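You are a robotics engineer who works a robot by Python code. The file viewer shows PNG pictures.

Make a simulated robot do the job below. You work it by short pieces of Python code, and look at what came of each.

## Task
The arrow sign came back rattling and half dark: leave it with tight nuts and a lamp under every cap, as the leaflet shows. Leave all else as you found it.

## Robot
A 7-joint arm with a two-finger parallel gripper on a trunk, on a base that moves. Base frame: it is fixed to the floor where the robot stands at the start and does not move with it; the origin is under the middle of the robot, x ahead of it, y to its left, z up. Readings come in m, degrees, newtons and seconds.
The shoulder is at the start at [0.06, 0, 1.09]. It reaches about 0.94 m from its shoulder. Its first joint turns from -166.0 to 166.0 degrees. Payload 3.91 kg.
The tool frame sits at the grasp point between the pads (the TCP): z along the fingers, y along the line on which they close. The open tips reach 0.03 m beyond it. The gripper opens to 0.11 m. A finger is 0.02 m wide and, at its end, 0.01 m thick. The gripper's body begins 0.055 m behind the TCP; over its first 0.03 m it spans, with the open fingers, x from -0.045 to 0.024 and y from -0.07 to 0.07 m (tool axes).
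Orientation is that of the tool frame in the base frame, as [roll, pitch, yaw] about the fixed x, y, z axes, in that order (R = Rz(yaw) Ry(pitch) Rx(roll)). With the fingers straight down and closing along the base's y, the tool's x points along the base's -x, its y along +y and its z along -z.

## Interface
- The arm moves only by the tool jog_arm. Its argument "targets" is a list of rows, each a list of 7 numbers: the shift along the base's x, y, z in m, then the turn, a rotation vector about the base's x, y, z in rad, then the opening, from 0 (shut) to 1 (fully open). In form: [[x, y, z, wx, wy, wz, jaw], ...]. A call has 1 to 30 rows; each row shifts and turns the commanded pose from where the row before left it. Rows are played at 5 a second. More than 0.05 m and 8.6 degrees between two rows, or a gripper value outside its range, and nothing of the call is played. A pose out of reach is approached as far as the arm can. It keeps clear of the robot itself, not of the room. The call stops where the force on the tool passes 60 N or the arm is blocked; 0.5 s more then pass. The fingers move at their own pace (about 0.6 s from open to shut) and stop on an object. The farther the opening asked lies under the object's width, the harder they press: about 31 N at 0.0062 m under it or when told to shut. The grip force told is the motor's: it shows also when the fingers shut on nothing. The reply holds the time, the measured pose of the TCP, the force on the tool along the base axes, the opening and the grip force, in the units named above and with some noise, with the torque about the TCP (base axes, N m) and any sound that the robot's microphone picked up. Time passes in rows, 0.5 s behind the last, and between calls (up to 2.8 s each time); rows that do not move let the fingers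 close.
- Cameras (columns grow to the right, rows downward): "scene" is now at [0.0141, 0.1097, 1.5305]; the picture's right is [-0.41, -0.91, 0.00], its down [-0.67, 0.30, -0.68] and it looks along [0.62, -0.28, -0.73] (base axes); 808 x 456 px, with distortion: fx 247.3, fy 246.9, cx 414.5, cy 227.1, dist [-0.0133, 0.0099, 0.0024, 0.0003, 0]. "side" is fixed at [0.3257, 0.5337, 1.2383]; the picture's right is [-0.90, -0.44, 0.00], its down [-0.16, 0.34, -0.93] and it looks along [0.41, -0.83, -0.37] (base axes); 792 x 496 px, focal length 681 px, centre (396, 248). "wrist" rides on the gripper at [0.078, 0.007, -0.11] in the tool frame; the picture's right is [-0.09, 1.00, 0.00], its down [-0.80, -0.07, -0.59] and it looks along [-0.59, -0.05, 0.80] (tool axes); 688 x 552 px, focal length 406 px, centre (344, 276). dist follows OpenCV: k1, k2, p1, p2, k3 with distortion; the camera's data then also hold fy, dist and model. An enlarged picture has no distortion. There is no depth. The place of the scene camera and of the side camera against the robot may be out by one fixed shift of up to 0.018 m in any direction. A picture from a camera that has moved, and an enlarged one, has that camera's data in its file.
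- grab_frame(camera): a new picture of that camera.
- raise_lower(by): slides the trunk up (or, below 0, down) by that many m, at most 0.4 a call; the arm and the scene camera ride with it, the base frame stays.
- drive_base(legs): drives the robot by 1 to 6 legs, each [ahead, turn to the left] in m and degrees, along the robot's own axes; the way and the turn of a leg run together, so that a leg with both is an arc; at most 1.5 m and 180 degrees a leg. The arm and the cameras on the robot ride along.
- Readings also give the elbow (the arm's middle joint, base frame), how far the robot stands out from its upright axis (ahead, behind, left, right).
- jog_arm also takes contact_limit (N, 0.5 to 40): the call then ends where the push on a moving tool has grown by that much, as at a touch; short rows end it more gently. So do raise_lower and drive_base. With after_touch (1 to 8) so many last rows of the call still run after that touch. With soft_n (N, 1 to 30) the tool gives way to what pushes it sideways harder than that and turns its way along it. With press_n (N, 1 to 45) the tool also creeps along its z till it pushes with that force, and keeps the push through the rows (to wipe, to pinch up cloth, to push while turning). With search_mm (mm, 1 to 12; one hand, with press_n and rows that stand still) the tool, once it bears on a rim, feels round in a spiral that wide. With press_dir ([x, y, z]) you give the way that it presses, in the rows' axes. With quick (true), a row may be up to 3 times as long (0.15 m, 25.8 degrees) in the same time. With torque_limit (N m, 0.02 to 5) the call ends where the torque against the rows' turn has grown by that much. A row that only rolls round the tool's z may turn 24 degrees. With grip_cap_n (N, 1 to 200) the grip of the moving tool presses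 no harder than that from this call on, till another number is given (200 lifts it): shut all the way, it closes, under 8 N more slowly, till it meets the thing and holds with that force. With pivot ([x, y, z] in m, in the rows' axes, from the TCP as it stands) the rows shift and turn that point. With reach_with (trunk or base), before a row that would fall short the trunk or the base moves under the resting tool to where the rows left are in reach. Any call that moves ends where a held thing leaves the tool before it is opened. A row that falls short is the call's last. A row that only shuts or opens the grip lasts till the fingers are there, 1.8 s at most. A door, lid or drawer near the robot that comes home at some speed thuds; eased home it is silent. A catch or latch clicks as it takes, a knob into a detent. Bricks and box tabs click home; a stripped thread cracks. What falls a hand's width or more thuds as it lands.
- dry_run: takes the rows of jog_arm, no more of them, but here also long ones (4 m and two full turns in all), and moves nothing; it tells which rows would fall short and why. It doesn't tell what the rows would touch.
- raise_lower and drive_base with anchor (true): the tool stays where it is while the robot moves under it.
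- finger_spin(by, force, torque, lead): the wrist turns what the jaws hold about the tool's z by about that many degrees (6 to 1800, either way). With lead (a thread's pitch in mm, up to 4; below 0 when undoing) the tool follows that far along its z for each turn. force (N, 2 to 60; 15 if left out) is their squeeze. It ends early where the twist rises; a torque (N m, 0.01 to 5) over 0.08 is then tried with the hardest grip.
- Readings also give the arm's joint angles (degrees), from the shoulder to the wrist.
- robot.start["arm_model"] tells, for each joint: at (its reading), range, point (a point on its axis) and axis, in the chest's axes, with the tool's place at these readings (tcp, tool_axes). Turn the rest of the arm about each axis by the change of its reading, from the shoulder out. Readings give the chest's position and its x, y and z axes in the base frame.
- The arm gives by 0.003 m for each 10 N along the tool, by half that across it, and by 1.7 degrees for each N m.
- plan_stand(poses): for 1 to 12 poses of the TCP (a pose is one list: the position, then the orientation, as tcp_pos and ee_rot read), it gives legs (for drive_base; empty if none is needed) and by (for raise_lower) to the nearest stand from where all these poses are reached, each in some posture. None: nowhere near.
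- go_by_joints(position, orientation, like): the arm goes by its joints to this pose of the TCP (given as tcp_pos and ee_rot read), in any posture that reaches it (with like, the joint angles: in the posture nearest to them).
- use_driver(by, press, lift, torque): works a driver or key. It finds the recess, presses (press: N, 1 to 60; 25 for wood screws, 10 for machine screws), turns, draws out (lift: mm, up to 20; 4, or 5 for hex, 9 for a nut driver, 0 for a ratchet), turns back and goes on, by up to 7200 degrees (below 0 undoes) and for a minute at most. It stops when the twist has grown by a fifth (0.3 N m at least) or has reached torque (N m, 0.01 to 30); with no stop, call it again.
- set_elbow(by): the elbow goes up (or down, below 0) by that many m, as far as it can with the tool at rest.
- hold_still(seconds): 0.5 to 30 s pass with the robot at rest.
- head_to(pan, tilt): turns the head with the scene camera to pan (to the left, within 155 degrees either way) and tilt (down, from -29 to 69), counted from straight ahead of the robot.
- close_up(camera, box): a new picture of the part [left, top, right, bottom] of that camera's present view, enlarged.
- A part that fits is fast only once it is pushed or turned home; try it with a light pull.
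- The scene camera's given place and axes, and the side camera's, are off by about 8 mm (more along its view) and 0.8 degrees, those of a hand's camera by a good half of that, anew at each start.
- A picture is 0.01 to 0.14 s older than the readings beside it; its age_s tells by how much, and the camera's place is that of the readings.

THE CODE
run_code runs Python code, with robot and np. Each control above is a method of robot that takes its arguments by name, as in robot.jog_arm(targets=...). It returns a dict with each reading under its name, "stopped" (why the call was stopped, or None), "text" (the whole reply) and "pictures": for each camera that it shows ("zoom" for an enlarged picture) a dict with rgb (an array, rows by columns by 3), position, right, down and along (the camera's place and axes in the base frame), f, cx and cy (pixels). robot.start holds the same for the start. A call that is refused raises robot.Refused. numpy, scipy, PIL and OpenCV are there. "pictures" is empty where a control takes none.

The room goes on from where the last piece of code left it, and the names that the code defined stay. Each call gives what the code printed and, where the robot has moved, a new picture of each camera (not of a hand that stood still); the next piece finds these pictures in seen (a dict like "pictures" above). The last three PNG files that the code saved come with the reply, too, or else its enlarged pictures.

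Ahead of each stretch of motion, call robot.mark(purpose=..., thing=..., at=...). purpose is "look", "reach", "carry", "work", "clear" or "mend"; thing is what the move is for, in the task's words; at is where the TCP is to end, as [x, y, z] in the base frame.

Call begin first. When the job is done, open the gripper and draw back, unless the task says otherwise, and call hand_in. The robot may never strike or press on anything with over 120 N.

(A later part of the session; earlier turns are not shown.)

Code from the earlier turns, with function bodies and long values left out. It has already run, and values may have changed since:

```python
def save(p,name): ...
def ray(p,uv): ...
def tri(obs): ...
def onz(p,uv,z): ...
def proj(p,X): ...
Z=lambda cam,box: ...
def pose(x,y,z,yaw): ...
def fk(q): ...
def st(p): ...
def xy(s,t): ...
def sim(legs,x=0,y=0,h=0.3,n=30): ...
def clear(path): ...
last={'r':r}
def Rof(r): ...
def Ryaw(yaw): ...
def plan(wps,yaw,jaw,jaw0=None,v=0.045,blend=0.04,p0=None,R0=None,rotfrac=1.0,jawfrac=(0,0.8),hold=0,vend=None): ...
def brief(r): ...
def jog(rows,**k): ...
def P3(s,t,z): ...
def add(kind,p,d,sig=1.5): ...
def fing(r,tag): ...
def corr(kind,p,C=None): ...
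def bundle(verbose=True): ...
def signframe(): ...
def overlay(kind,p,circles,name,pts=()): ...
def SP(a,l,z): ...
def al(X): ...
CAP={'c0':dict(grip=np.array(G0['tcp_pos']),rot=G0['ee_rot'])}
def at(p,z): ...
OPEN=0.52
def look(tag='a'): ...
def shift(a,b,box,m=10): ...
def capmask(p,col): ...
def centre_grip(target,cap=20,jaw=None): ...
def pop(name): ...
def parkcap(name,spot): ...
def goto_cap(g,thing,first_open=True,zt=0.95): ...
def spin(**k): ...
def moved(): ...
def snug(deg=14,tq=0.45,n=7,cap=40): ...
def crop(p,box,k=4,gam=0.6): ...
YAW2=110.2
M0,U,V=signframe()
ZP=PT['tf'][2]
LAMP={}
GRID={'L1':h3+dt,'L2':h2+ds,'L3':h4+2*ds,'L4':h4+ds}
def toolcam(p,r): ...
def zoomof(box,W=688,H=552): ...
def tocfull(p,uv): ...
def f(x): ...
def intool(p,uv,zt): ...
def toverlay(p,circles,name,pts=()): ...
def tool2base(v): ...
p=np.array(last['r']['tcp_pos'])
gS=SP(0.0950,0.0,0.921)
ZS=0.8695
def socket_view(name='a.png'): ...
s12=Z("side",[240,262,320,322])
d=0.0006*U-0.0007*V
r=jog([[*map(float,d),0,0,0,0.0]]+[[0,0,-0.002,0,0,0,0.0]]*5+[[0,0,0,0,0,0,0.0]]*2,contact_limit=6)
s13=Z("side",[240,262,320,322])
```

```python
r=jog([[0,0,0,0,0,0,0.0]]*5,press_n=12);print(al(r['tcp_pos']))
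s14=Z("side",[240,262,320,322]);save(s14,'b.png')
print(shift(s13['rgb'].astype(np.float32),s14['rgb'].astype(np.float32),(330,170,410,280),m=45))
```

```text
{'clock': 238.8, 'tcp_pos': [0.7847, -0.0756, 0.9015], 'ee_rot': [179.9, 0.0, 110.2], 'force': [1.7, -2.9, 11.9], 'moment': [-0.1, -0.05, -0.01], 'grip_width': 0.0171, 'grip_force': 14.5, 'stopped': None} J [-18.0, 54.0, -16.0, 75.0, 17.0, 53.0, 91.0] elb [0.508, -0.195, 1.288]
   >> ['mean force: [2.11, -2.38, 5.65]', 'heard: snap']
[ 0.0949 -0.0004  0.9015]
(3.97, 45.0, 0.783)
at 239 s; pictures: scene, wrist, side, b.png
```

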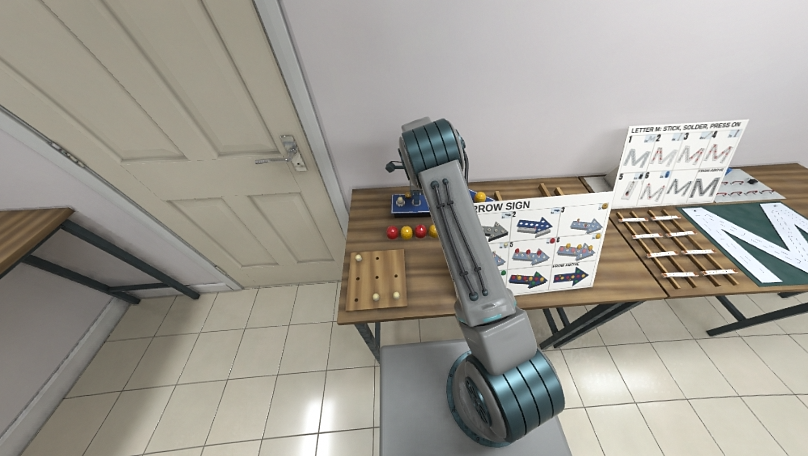

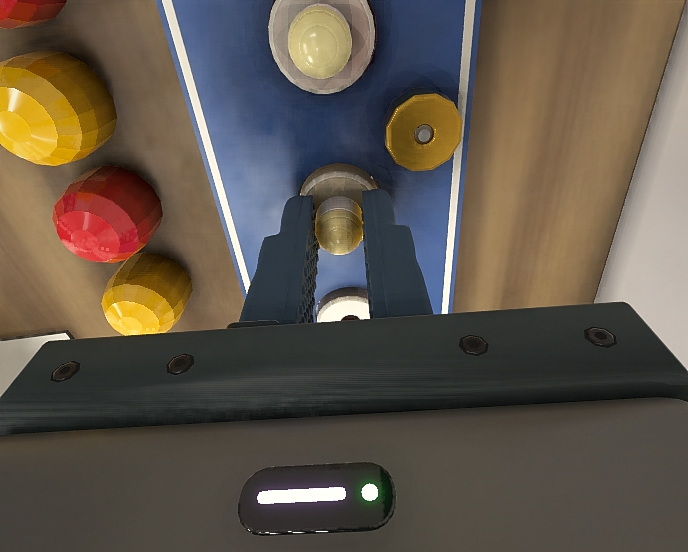

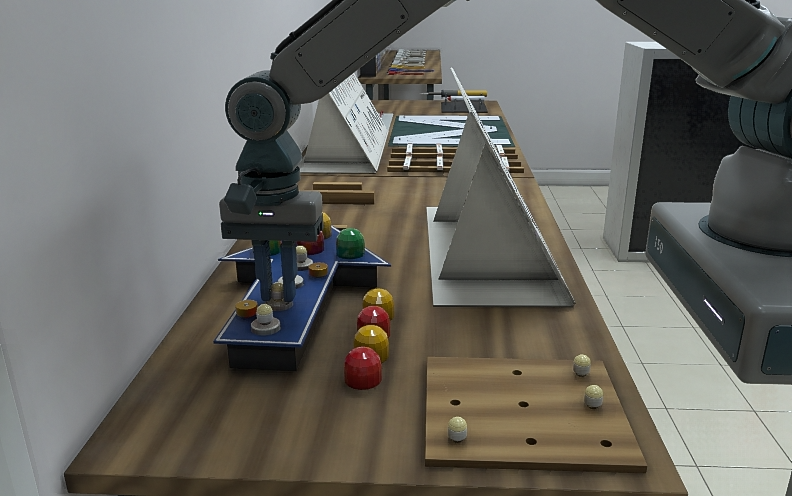

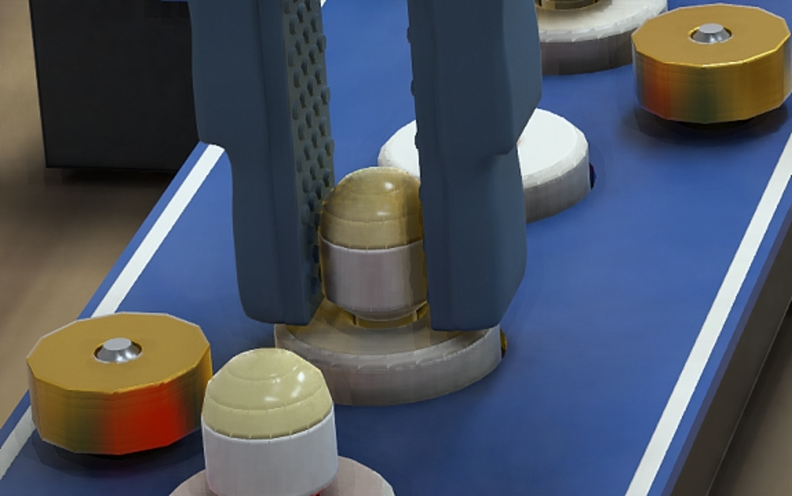

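```python
LOPEN=0.28
def fetch_lamp(name,unload=True,zt=0.945,via=()):
    g=at((LAMP[name]+GRID[name])/2,0.861)
    robot.mark(purpose="clear",thing="lamp",at=at(last['r']['tcp_pos'],0.92).tolist())
    if unload: jog([[0,0,0.003,0,0,0,0.0],[0,0,0,0,0,0,LOPEN]])
    robot.mark(purpose="reach",thing="spare lamp",at=g.tolist())
    p=np.array(last['r']['tcp_pos'])
    r=jog(plan([at(p,zt),*via,at(g,zt),at(g,0.885)],YAW2,LOPEN,v=0.045,blend=[0.015]+[0.06]*len(via)+[0.04],hold=1));print(al(r['tcp_pos']))
    return lamp_view()
def lamp_view(name='a.png'):
    w=Z("wrist",[270,140,410,252]);zt=last['r']['tcp_pos'][2]
    toverlay(w,[((0,0,zt-0.8312),0.009),((0,0,zt-0.8412),0.009)],name,[(0,0,zt-0.85)]);return w
w=fetch_lamp('L1')
save(Z("side",[232,240,342,340]),'b.png')
```

```text
{'clock': 239.5, 'tcp_pos': [0.784, -0.0734, 0.8996], 'ee_rot': [-179.7, 0.0, 110.3], 'force': [1.6, 1.9, 1.8], 'moment': [0.02, -0.06, 0.02], 'grip_width': 0.0313, 'grip_force': 0.3, 'stopped': None} J [-18.0, 54.0, -16.0, 75.0, 17.0, 54.0, 91.0] elb [0.507, -0.194, 1.282]
{'clock': 242.0, 'tcp_pos': [0.5091, 0.0319, 0.8829], 'ee_rot': [179.9, -0.1, 110.4], 'force': [-0.5, 0.0, -0.3], 'moment': [0.01, -0.02, 0.01], 'grip_width': 0.031, 'grip_force': 0.0, 'stopped': None} J [-48.0, 41.0, -16.0, 106.0, 18.0, 36.0, 114.0] elb [0.352, -0.14, 1.355]
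[-0.101  -0.2221  0.8829]
at 242 s; pictures: scene, wrist, side, a.png, b.png
```

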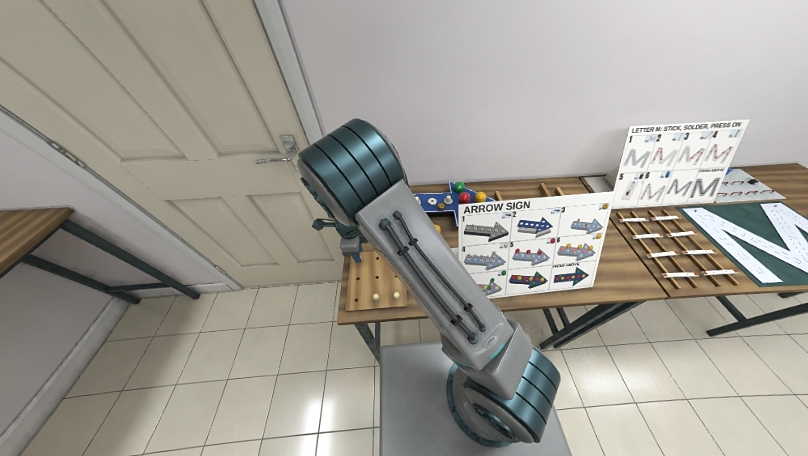

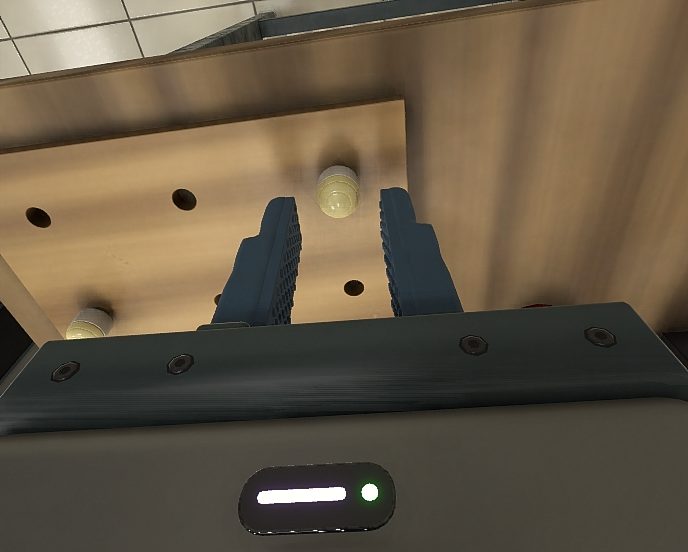

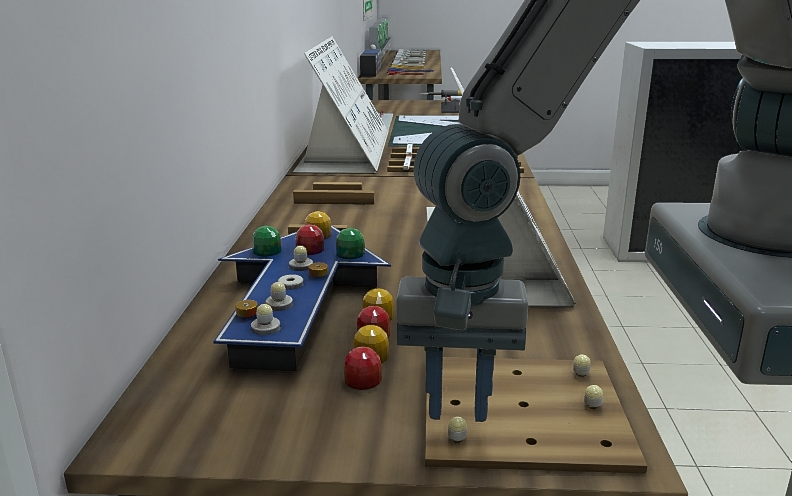

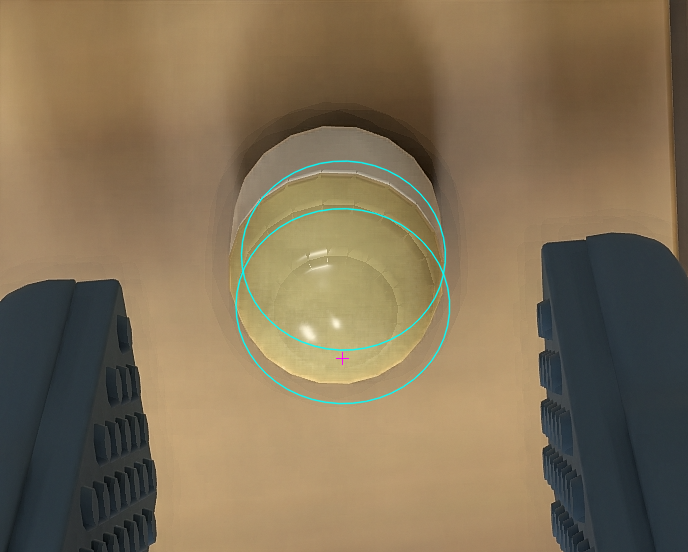

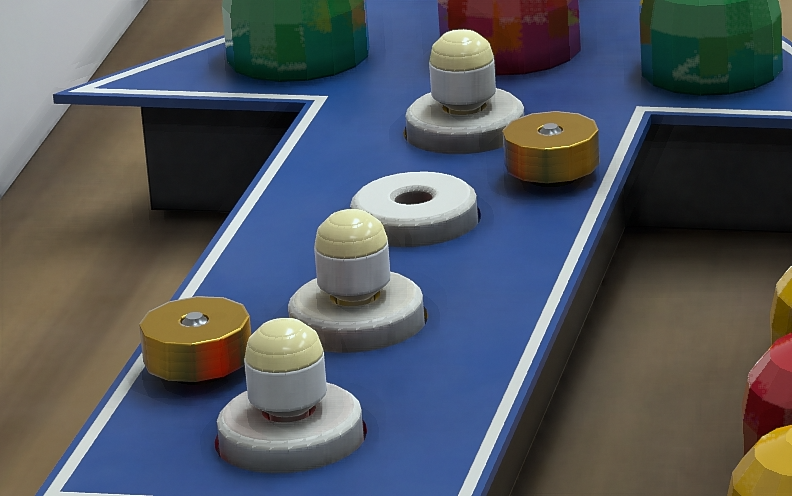

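```python
def lamp_off(w,utop,vtop_collar,vring,uc):
    zt=last['r']['tcp_pos'][2]
    a=intool(w,(uc,vtop_collar),zt-0.8312);b=intool(w,(uc,vring),zt-0.8412);c=intool(w,(uc,vring+100),zt-0.8412)
    return np.array([(a[0]+b[0])/2-0.009,c[1],0])
o=lamp_off(w,None,126,171,335);print(o)
def take_lamp(o,z=0.8612):
    d=tool2base(o);p=np.array(last['r']['tcp_pos']);g=at(p+d,z)
    r=jog(plan([at(g,z+0.01),g],YAW2,0.26,v=0.015,blend=0.006)+[[0,0,0,0,0,0,0.0]],grip_cap_n=15);print(al(r['tcp_pos']))
    w=Z("wrist",[270,160,410,272]);zt=r['tcp_pos'][2]
    toverlay(w,[((0,0,zt-0.8312),0.009),((0,0,zt-0.8412),0.009)],'c.png',[(0,0,zt-0.85)]);return r
def carry_lamp(gS,via=(),zt=0.955):
    robot.mark(purpose="carry",thing="spare lamp",at=at(gS,0.902).tolist())
    p=np.array(last['r']['tcp_pos'])
    rows=[[0,0,0.005,0,0,0,0.0],[0,0,0.011,0,0,0,0.0]]+plan([at(p,zt),*via,at(gS,zt),gS],YAW2,0.0,p0=p+[0,0,0.016],v=0.045,blend=[0.05]+[0.06]*len(via)+[0.025],hold=1)
    r=jog(rows);print(al(r['tcp_pos']));return socket_view()
r=take_lamp(o)
assert 0.016<r['grip_width']<0.0195
w=carry_lamp(SP(0.1555,-0.0002,0.920))
s15=Z("side",[252,244,332,304]);save(s15,'b.png')
```

```text
[ 0.0031 -0.0003  0.    ]
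{'clock': 243.5, 'tcp_pos': [0.5073, 0.0344, 0.8632], 'ee_rot': [-180.0, -0.1, 110.4], 'force': [-0.1, 0.1, -0.3], 'moment': [0.0, 0.01, 0.0], 'grip_width': 0.0174, 'grip_force': 10.5, 'stopped': None} J [-48.0, 44.0, -15.0, 105.0, 18.0, 33.0, 114.0] elb [0.358, -0.129, 1.345]
[-0.104  -0.2229  0.8632]
{'clock': 246.7, 'tcp_pos': [0.8049, -0.1335, 0.9171], 'ee_rot': [179.8, 0.1, 110.0], 'force': [0.5, 0.7, -0.7], 'moment': [0.03, -0.02, -0.02], 'grip_width': 0.0172, 'grip_force': 14.9, 'stopped': None} J [-14.0, 51.0, -18.0, 78.0, 17.0, 53.0, 84.0] elb [0.515, -0.222, 1.3]
[ 0.1562 -0.0014  0.9171]
at 247 s; pictures: scene, wrist, side, c.png, a.png, b.png
```

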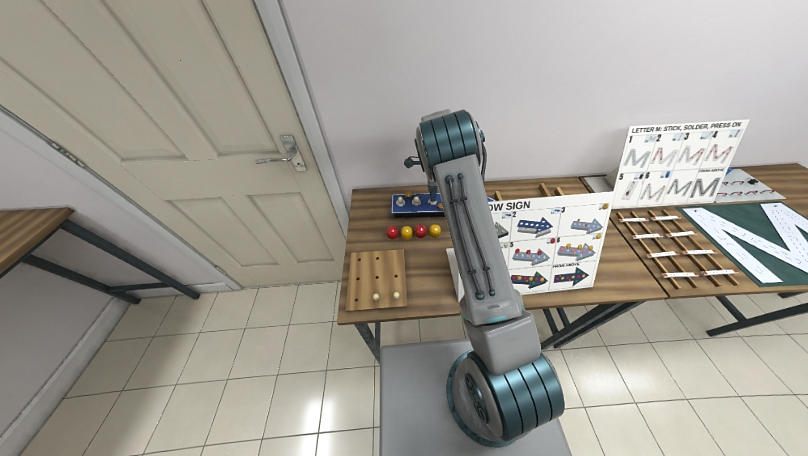

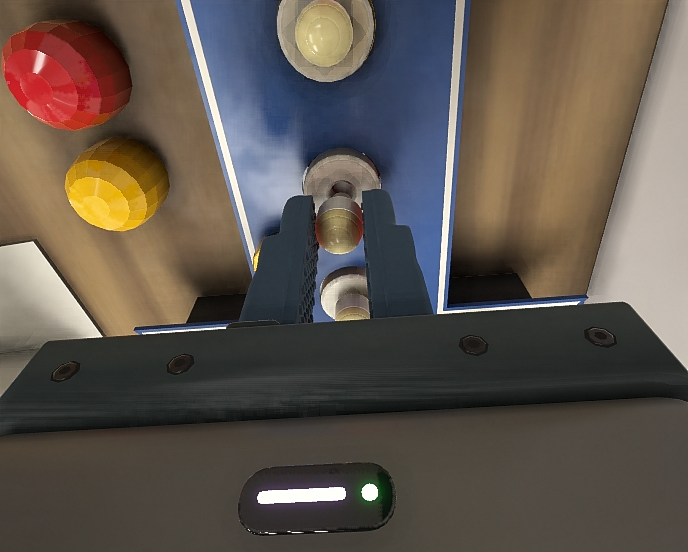

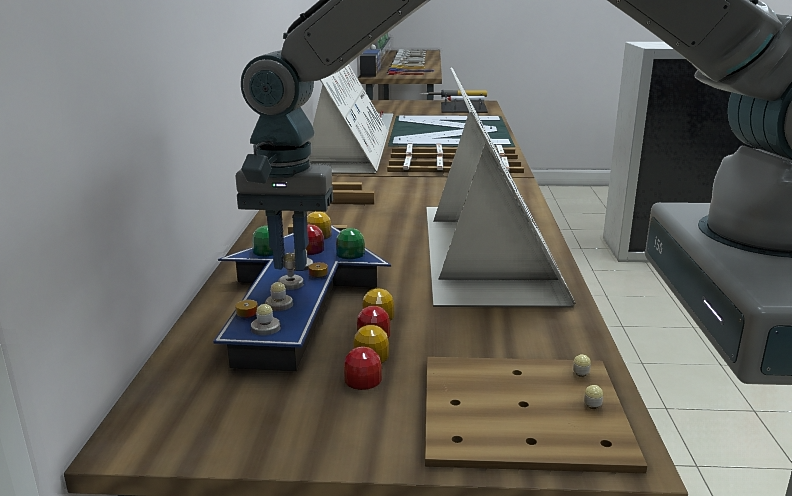

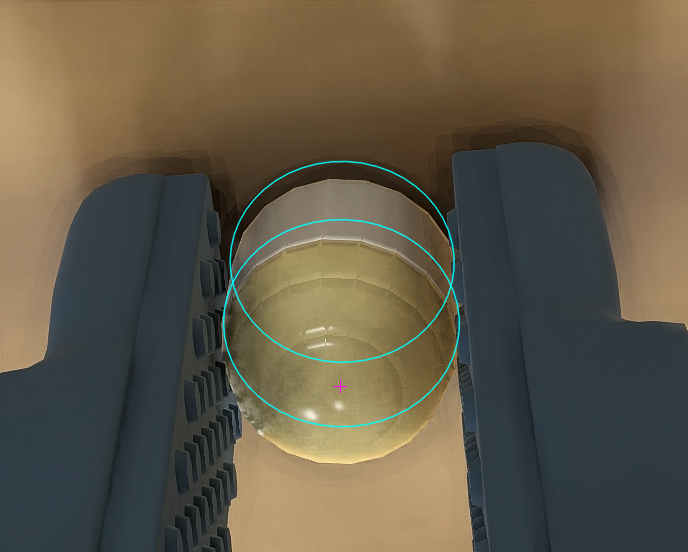

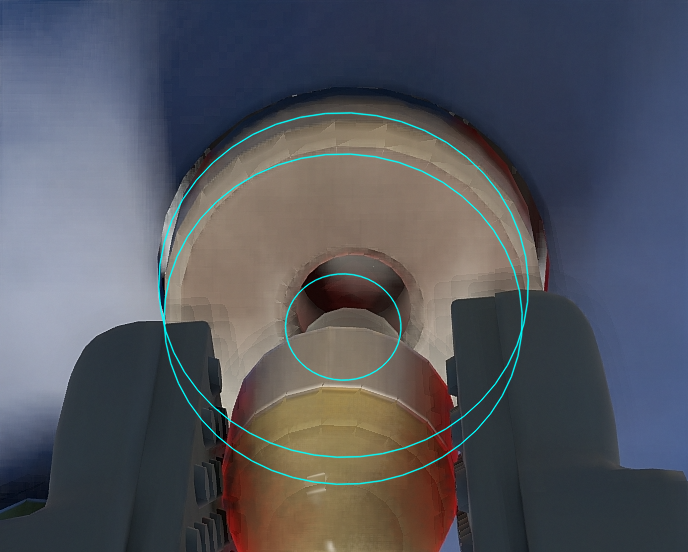

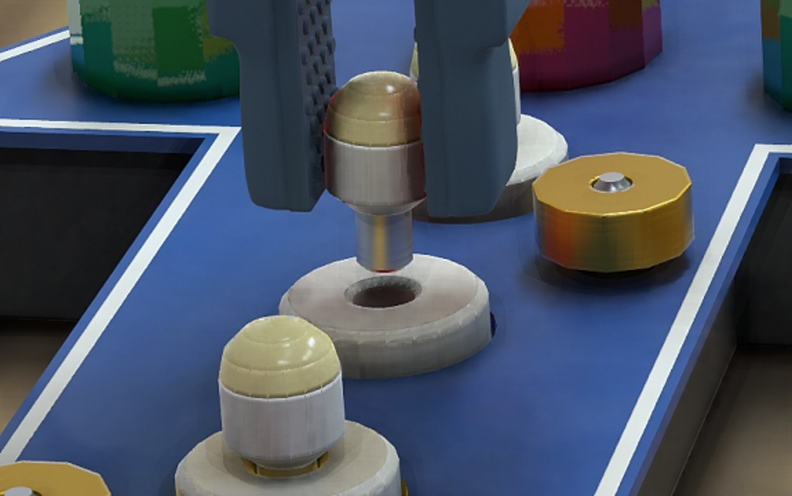

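```python
def insert_lamp(d,gap,thing):
    robot.mark(purpose="work",thing=thing,at=at(np.array(last['r']['tcp_pos'])+d,0.902).tolist())
    r=jog([[float(d[0]),float(d[1]),-gap*0.4,0,0,0,0.0],[0,0,-gap*0.6,0,0,0,0.0],[0,0,-0.002,0,0,0,0.0],[0,0,-0.002,0,0,0,0.0]],contact_limit=6);print(al(r['tcp_pos']))
    r=jog([[0,0,0,0,0,0,0.0]]*6,press_n=12);print(al(r['tcp_pos']));return r
r=insert_lamp(-0.0016*U+0.0008*V,0.005,"lamp into the third socket")
s16=Z("side",[252,244,332,304]);save(s16,'b.png')
```

```text
{'clock': 247.8, 'tcp_pos': [0.8066, -0.1308, 0.9107], 'ee_rot': [179.9, 0.2, 110.0], 'force': [-1.0, -1.5, 2.1], 'moment': [-0.03, 0.04, -0.01], 'grip_width': 0.0172, 'grip_force': 15.2, 'stopped': None} J [-14.0, 52.0, -18.0, 78.0, 18.0, 53.0, 85.0] elb [0.517, -0.218, 1.296]
[0.1543 0.0011 0.9107]
{'clock': 249.2, 'tcp_pos': [0.8067, -0.1318, 0.9018], 'ee_rot': [179.9, 0.1, 109.8], 'force': [-2.0, -3.3, 11.6], 'moment': [-0.07, 0.07, 0.0], 'grip_width': 0.0169, 'grip_force': 14.7, 'stopped': None} J [-14.0, 53.0, -18.0, 78.0, 18.0, 52.0, 85.0] elb [0.521, -0.216, 1.294]
   >> ['mean force: [-0.64, -2.53, 4.73]', 'heard: snap']
[0.1553 0.0009 0.9018]
at 249 s; pictures: scene, wrist, side, b.png
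```

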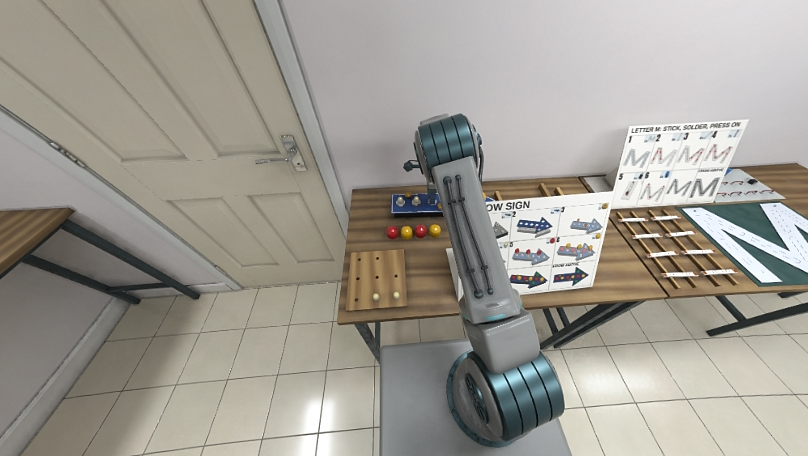

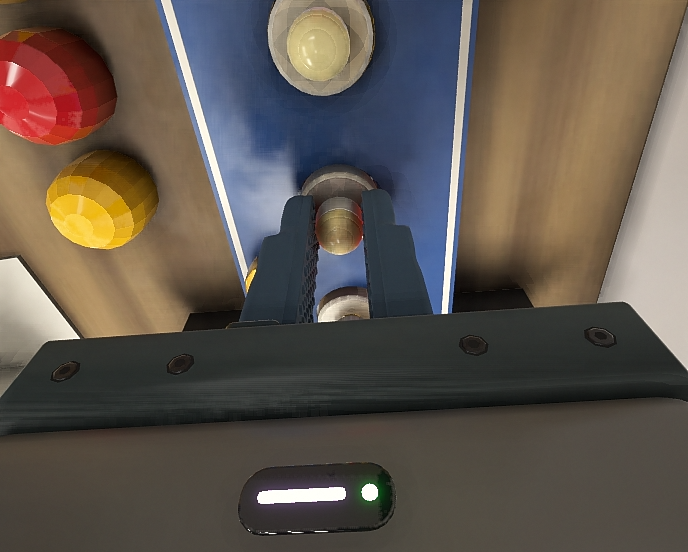

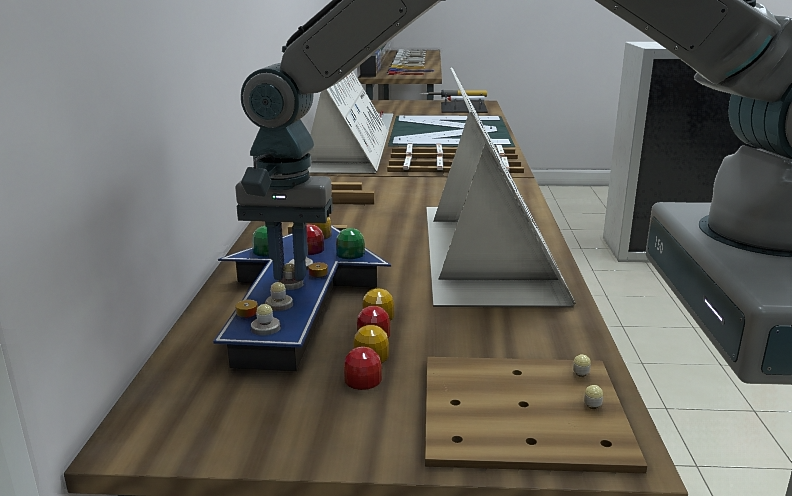

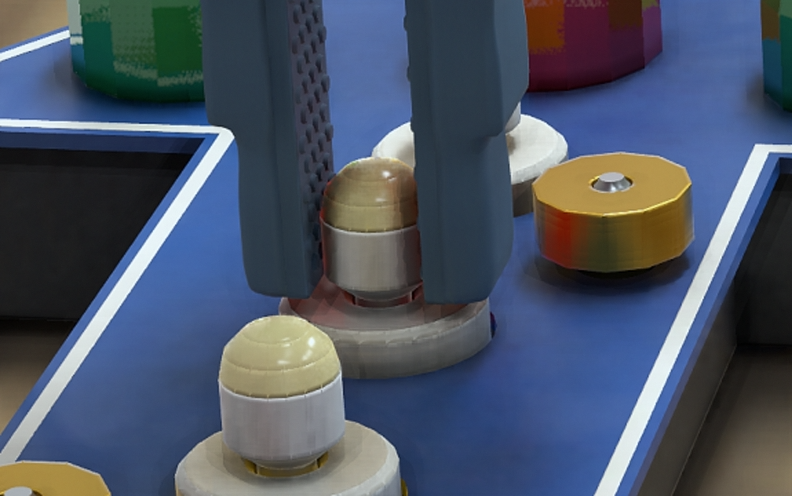

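```python
RC=0.0208
def cap_view(zbottom,name='a.png',extra=()):
    w=Z("wrist",[240,140,440,300]);zt=last['r']['tcp_pos'][2]
    toverlay(w,[((0,0,zt-zbottom),RC),((0,0,zt-zbottom-0.0375),0.006),*extra],name);return w
def release(thing,jaw,up=0.0045):
    robot.mark(purpose="clear",thing=thing,at=at(last['r']['tcp_pos'],0.93).tolist())
    return jog([[0,0,up,0,0,0,0.0],[0,0,0,0,0,0,jaw]])
def goto_parked(name,thing,zt=0.95,jawfrac=(0.2,0.6)):
    g=at(CAP[name]['park'],0.8535)
    robot.mark(purpose="reach",thing=thing,at=g.tolist())
    p=np.array(last['r']['tcp_pos'])
    r=jog(plan([at(p,zt),at(g,zt),g],YAW2,OPEN,v=0.04,blend=[0.015,0.05],jawfrac=jawfrac,hold=1));print(al(r['tcp_pos']))
    return cap_view(0.819)
release("lamp",LOPEN)
w=goto_parked('c0',"red cap at the tail",zt=0.945)
sl=Z("side",[232,240,342,340]);save(sl,'b.png')
```

```text
{'clock': 250.7, 'tcp_pos': [0.8058, -0.1301, 0.9007], 'ee_rot': [179.7, 0.1, 109.9], 'force': [0.3, 0.0, 0.5], 'moment': [0.0, -0.02, 0.03], 'grip_width': 0.0311, 'grip_force': 0.0, 'stopped': None} J [-14.0, 52.0, -18.0, 78.0, 18.0, 52.0, 85.0] elb [0.518, -0.218, 1.294]
{'clock': 253.0, 'tcp_pos': [0.6442, -0.0343, 0.8552], 'ee_rot': [-179.6, -0.3, 110.1], 'force': [0.6, -0.5, -0.4], 'moment': [0.0, 0.02, 0.03], 'grip_width': 0.0567, 'grip_force': 0.1, 'stopped': None} J [-31.0, 48.0, -16.0, 98.0, 20.0, 37.0, 97.0] elb [0.438, -0.157, 1.318]
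[ 0.0077 -0.1181  0.8552]
at 253 s; pictures: scene, wrist, side, a.png, b.png
```

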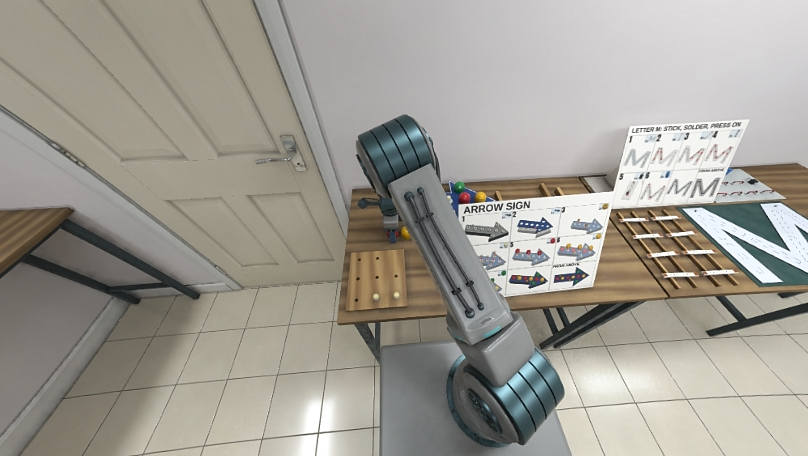

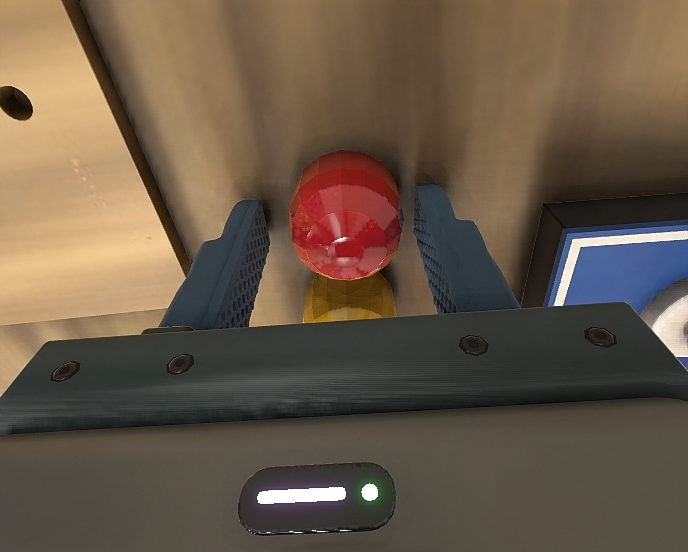

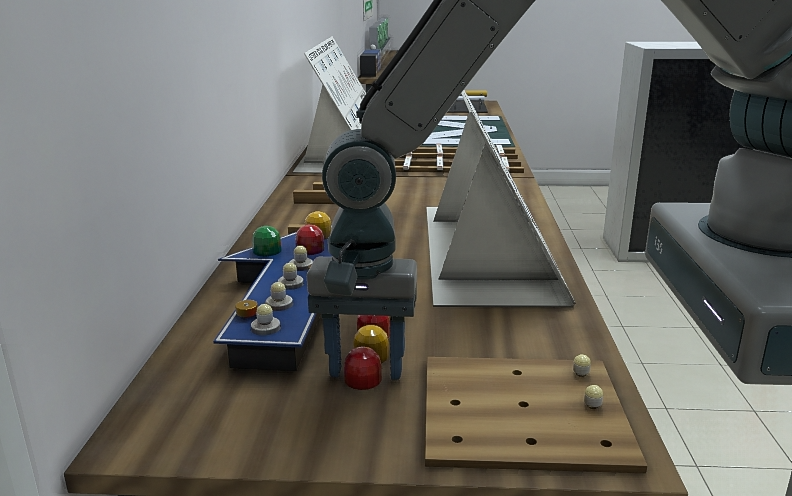

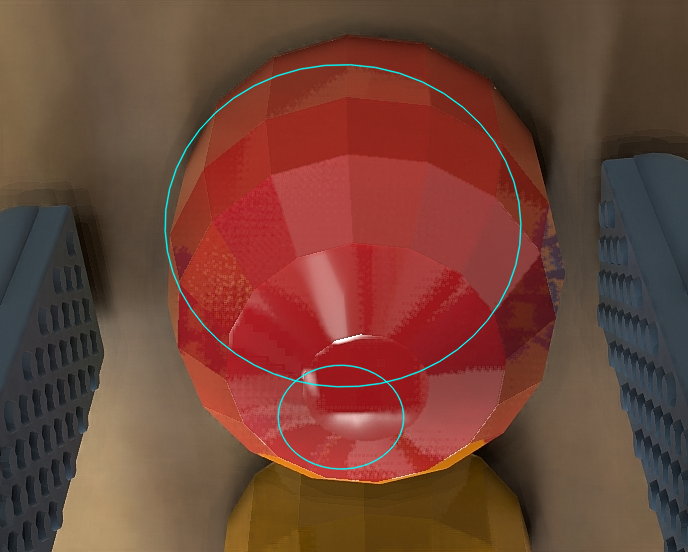

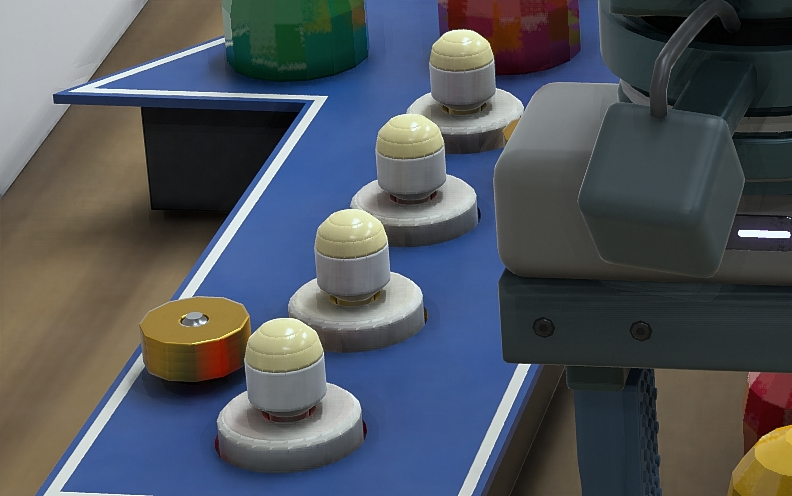

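```python
def height_at(p,uv,xy_):
    o,d=ray(corr('side',p),uv);t=((np.array(xy_[:2])-o[:2])@d[:2])/(d[:2]@d[:2]);return (o+t*d)[2]
print([round(height_at(sl,uv,SP(0.0353+0.06*i,0.0003,0)),4) for i,uv in enumerate([(285,318),(352,209),(409,114),(462,30)])])
def cap_off(w,uc,vtop,zb):
    zt=last['r']['tcp_pos'][2]
    a=intool(w,(uc,vtop),zt-zb);c=intool(w,(uc,vtop+225),zt-zb-0.018)
    return np.array([a[0]-RC,c[1],0])
o=cap_off(w,366,36,0.819);print(o)
def grip_cap(o,z):
    p=np.array(last['r']['tcp_pos']);d=tool2base(o);d[2]=z-p[2]
    rows=([[*map(float,d),0,0,0,OPEN-0.04]] if np.linalg.norm(d)>0.001 else [])+[[0,0,0,0,0,0,0.0]]
    r=jog(rows,grip_cap_n=20);print(al(r['tcp_pos']));return r
def carry_cap(gS,thing,zt=0.958,zh=0.922):
    robot.mark(purpose="carry",thing=thing,at=at(gS,0.8975).tolist())
    p=np.array(last['r']['tcp_pos'])
    r=jog(plan([at(p,zt),at(gS,zt),at(gS,zh)],YAW2,0.0,v=0.04,blend=[0.045,0.012],hold=1));print(al(r['tcp_pos']))
    return r
def hover_view(name='a.png'):
    w=Z("wrist",[240,90,440,250]);zt=last['r']['tcp_pos'][2]
    toverlay(w,[((0,0,zt-ZP),0.0172),((0,0,0.0345),RC)],name);return w
r=grip_cap(o,0.8535)
wg=cap_view(0.819,'c.png')
SOCK={'c%d'%i:SP(0.0353+0.06*i,0.0003,0) for i in range(6)}
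r=carry_cap(SOCK['c0'],"red cap at the tail")
wh=hover_view()
sh=Z("side",[225,280,310,345]);save(sh,'b.png')
```

```text
[np.float64(0.8931), np.float64(0.893), np.float64(0.8927), np.float64(0.8925)]
[0.0028 0.0031 0.    ]
{'clock': 254.1, 'tcp_pos': [0.6469, -0.0311, 0.8526], 'ee_rot': [-179.6, -0.3, 110.1], 'force': [0.4, 0.6, -0.7], 'moment': [0.01, 0.0, 0.0], 'grip_width': 0.0409, 'grip_force': 18.0, 'stopped': None} J [-31.0, 48.0, -16.0, 97.0, 20.0, 38.0, 98.0] elb [0.44, -0.156, 1.314]
[ 0.0056 -0.1144  0.8526]
{'clock': 256.9, 'tcp_pos': [0.7656, -0.0182, 0.9224], 'ee_rot': [180.0, -0.1, 110.1], 'force': [0.3, -0.7, 0.1], 'moment': [-0.02, -0.02, -0.01], 'grip_width': 0.0409, 'grip_force': 17.5, 'stopped': None} J [-24.0, 54.0, -18.0, 71.0, 18.0, 58.0, 96.0] elb [0.486, -0.168, 1.285]
[0.0345 0.0014 0.9224]
at 257 s; pictures: scene, wrist, side, c.png, a.png, b.png
```

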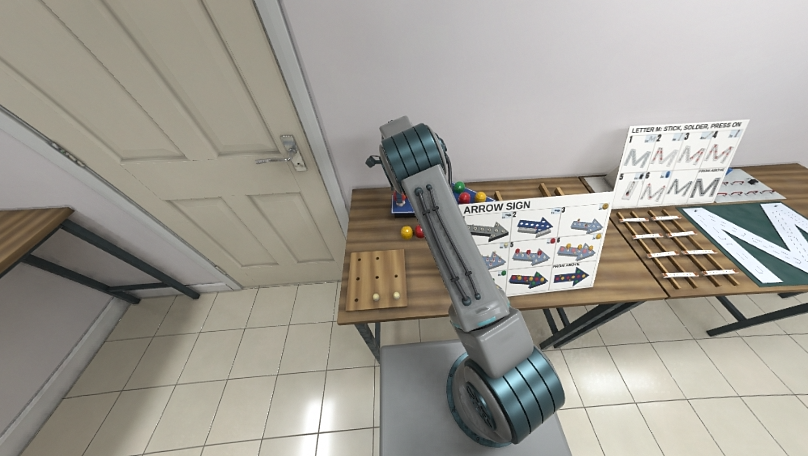

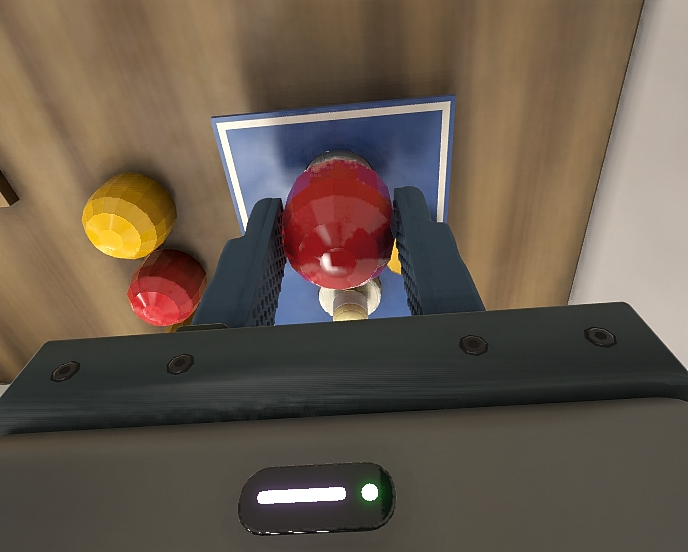

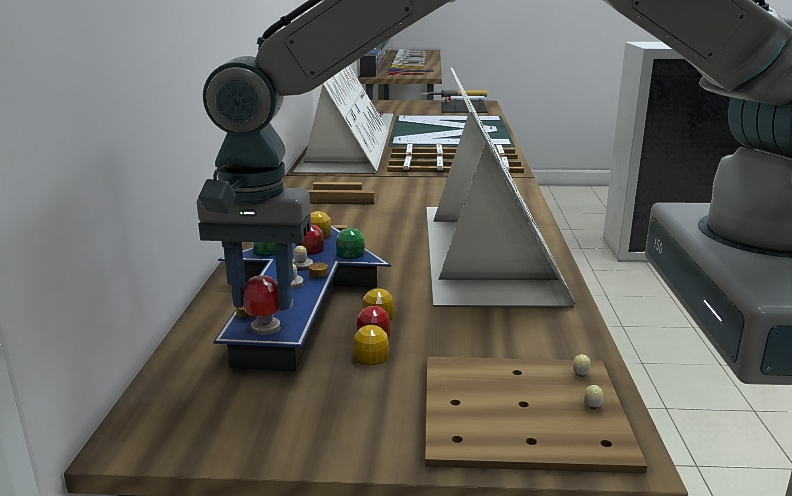

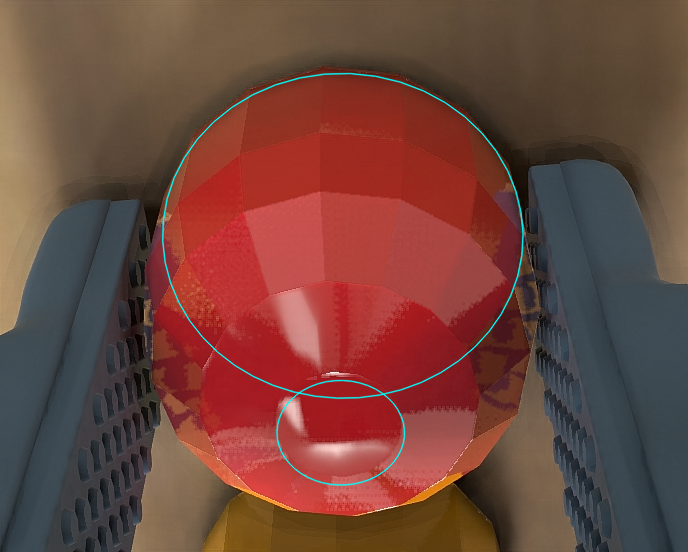

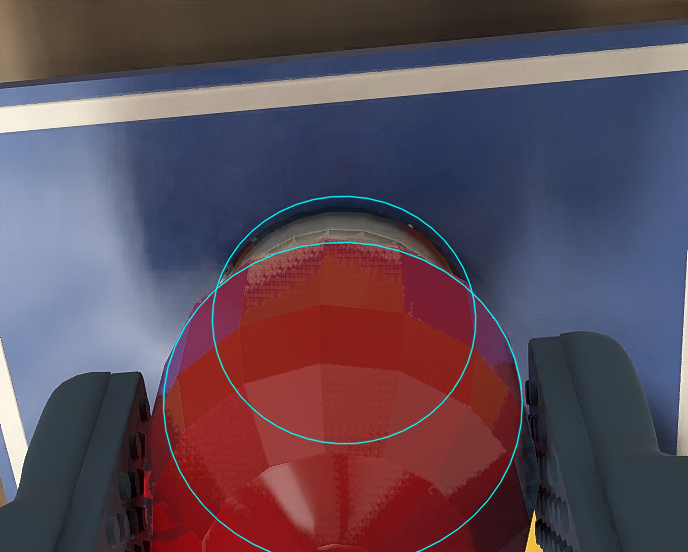

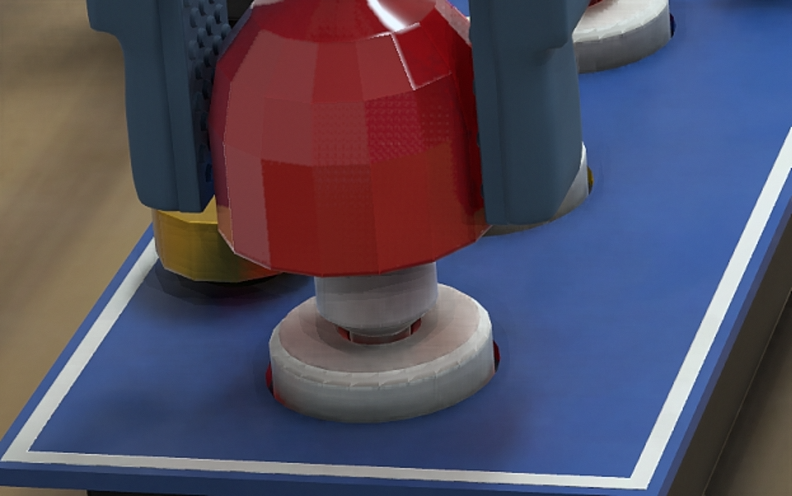

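```python
W=seen['wrist'];zt=last['r']['tcp_pos'][2]
a=intool(W,(211.3,116.8),zt-ZP);b=intool(W,(456,95.7),zt-ZP);print(a,b,(a+b)/2,np.linalg.norm(a-b))
q=corr('side',sh)
S=at(SOCK['c0'],0.8695)
def circ_ext(q,c,rad):
    uv=np.array([proj(q,np.array(c)+rad*np.array([np.cos(t),np.sin(t),0])) for t in np.linspace(0,2*np.pi,97)]);return uv[:,0].min().round(1),uv[:,0].max().round(1),uv[:,1].max().round(1)
print('socket',circ_ext(q,at(S,ZP),0.0165),'seen 272..494, 421')
print('cap',circ_ext(q,at(S,zt-0.034),RC),'seen 218..488, 276')
print(proj(q,S+0.001*U)-proj(q,S),proj(q,S+0.001*V)-proj(q,S),proj(q,S+[0,0,0.001])-proj(q,S))
```

```text
[ 0.0339 -0.0493  0.0598] [0.0333 0.0492 0.0598] [ 0.0336 -0.0001  0.0598] 0.09855298996834551
socket (np.float64(272.9), np.float64(494.5), np.float64(419.3)) seen 272..494, 421
cap (np.float64(227.9), np.float64(510.9), np.float64(278.2)) seen 218..488, 276
[ 1.8121 -3.1425] [-6.487  -0.2445] [-0.5435 -5.8875]
at 257 s; pictures: none, as the robot has not moved
```

```python
def seat_cap(d,thing,zc=0.9045,press=12):
    p=np.array(last['r']['tcp_pos']);dz=zc-p[2]
    robot.mark(purpose="work",thing=thing,at=at(p+d,0.897).tolist())
    n=max(2,int(np.ceil(-dz/0.012))+1)
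    w=np.r_[np.ones(n-1),0.45];w/=w.sum()
    rows=[[float(d[0]) if i==0 else 0,float(d[1]) if i==0 else 0,float(dz*w[i]),0,0,0,0.0] for i in range(n)]
    r=jog(rows);print(al(r['tcp_pos']))
    r=jog([[0,0,0,0,0,0,0.0]]*6,press_n=press);print(al(r['tcp_pos']));return r
r=seat_cap(0.0022*U-0.0006*V,"red cap at the tail")
save(Z("side",[225,280,310,345]),'b.png')
```

```text
{'clock': 257.8, 'tcp_pos': [0.7658, -0.021, 0.9044], 'ee_rot': [180.0, -0.1, 110.0], 'force': [-1.2, 0.2, -0.6], 'moment': [0.0, 0.02, 0.02], 'grip_width': 0.0409, 'grip_force': 17.7, 'stopped': None} J [-24.0, 56.0, -18.0, 71.0, 18.0, 56.0, 96.0] elb [0.492, -0.168, 1.275]
[0.0372 0.0007 0.9044]
{'clock': 259.2, 'tcp_pos': [0.7655, -0.0214, 0.8965], 'ee_rot': [179.9, -0.2, 110.1], 'force': [-1.9, -0.5, 11.4], 'moment': [0.0, 0.08, 0.04], 'grip_width': 0.0409, 'grip_force': 17.7, 'stopped': None} J [-23.0, 56.0, -18.0, 71.0, 18.0, 55.0, 96.0] elb [0.493, -0.164, 1.269]
   >> ['mean force: [-0.87, -0.52, 7.33]', 'heard: snap']
[0.0374 0.0002 0.8965]
at 259 s; pictures: scene, wrist, side, b.png
```

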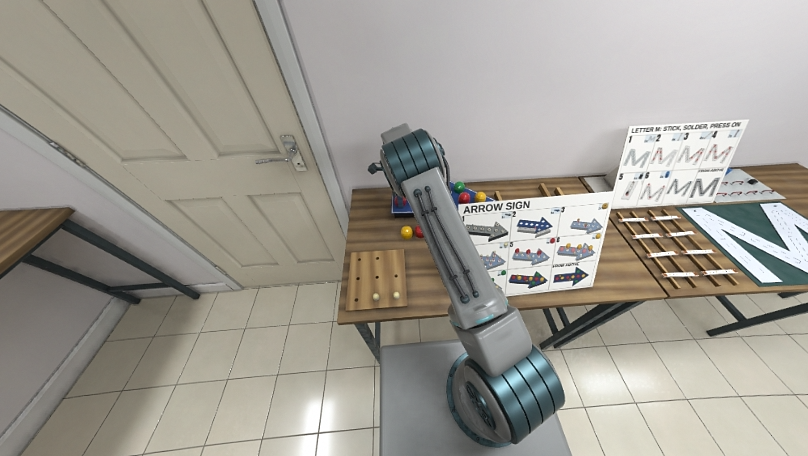

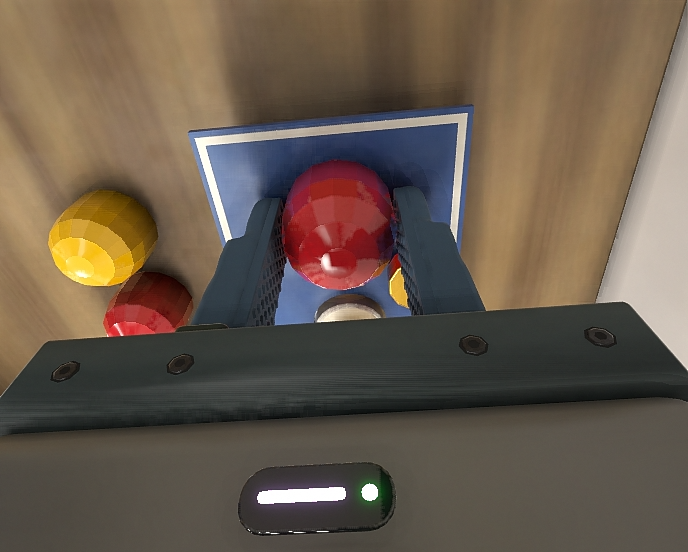

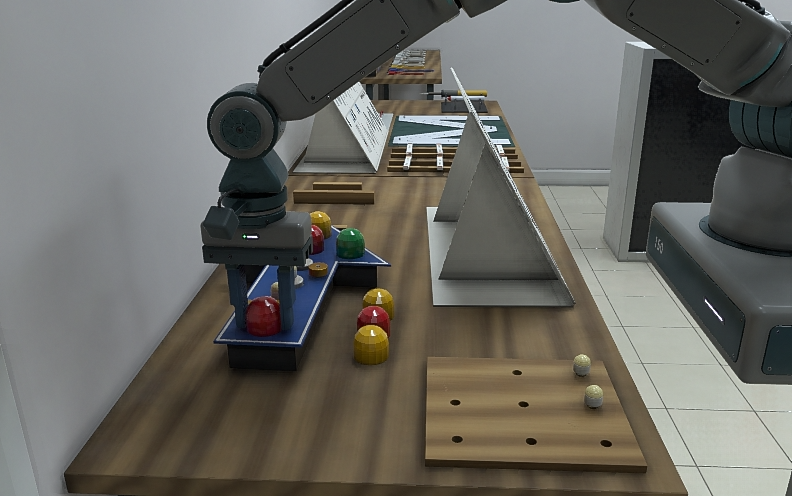

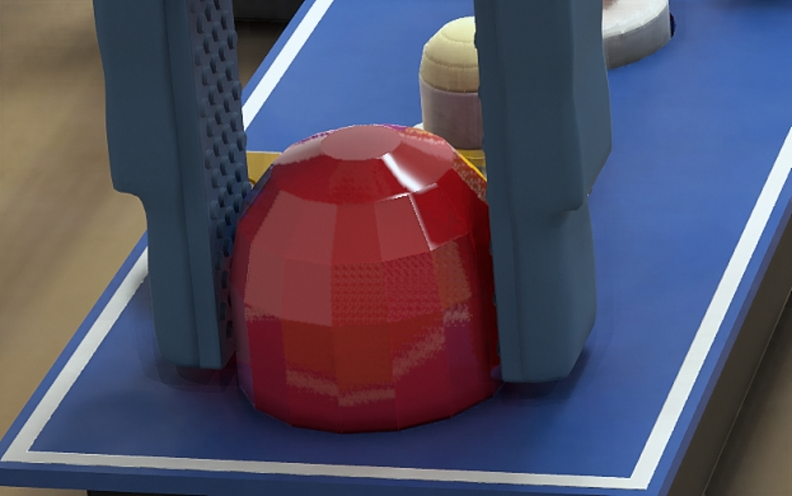

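```python
release("red cap at the tail",OPEN)
w=goto_parked('c1',"yellow cap, second from the tail",zt=0.945)
save(Z("side",[215,260,345,345]),'b.png')
```

```text
{'clock': 260.0, 'tcp_pos': [0.764, -0.0199, 0.8939], 'ee_rot': [180.0, 0.4, 110.1], 'force': [0.6, -0.6, -0.1], 'moment': [-0.03, 0.0, -0.02], 'grip_width': 0.0574, 'grip_force': 0.0, 'stopped': None} J [-24.0, 56.0, -18.0, 71.0, 18.0, 55.0, 96.0] elb [0.49, -0.165, 1.268]
{'clock': 262.0, 'tcp_pos': [0.6636, -0.0817, 0.8539], 'ee_rot': [179.8, -0.2, 110.5], 'force': [0.4, 0.0, -0.1], 'moment': [0.0, 0.01, -0.01], 'grip_width': 0.0574, 'grip_force': 0.0, 'stopped': None} J [-26.0, 46.0, -16.0, 102.0, 21.0, 34.0, 91.0] elb [0.456, -0.18, 1.329]
[ 0.0589 -0.1162  0.8539]
at 262 s; pictures: scene, wrist, side, a.png, b.png
```

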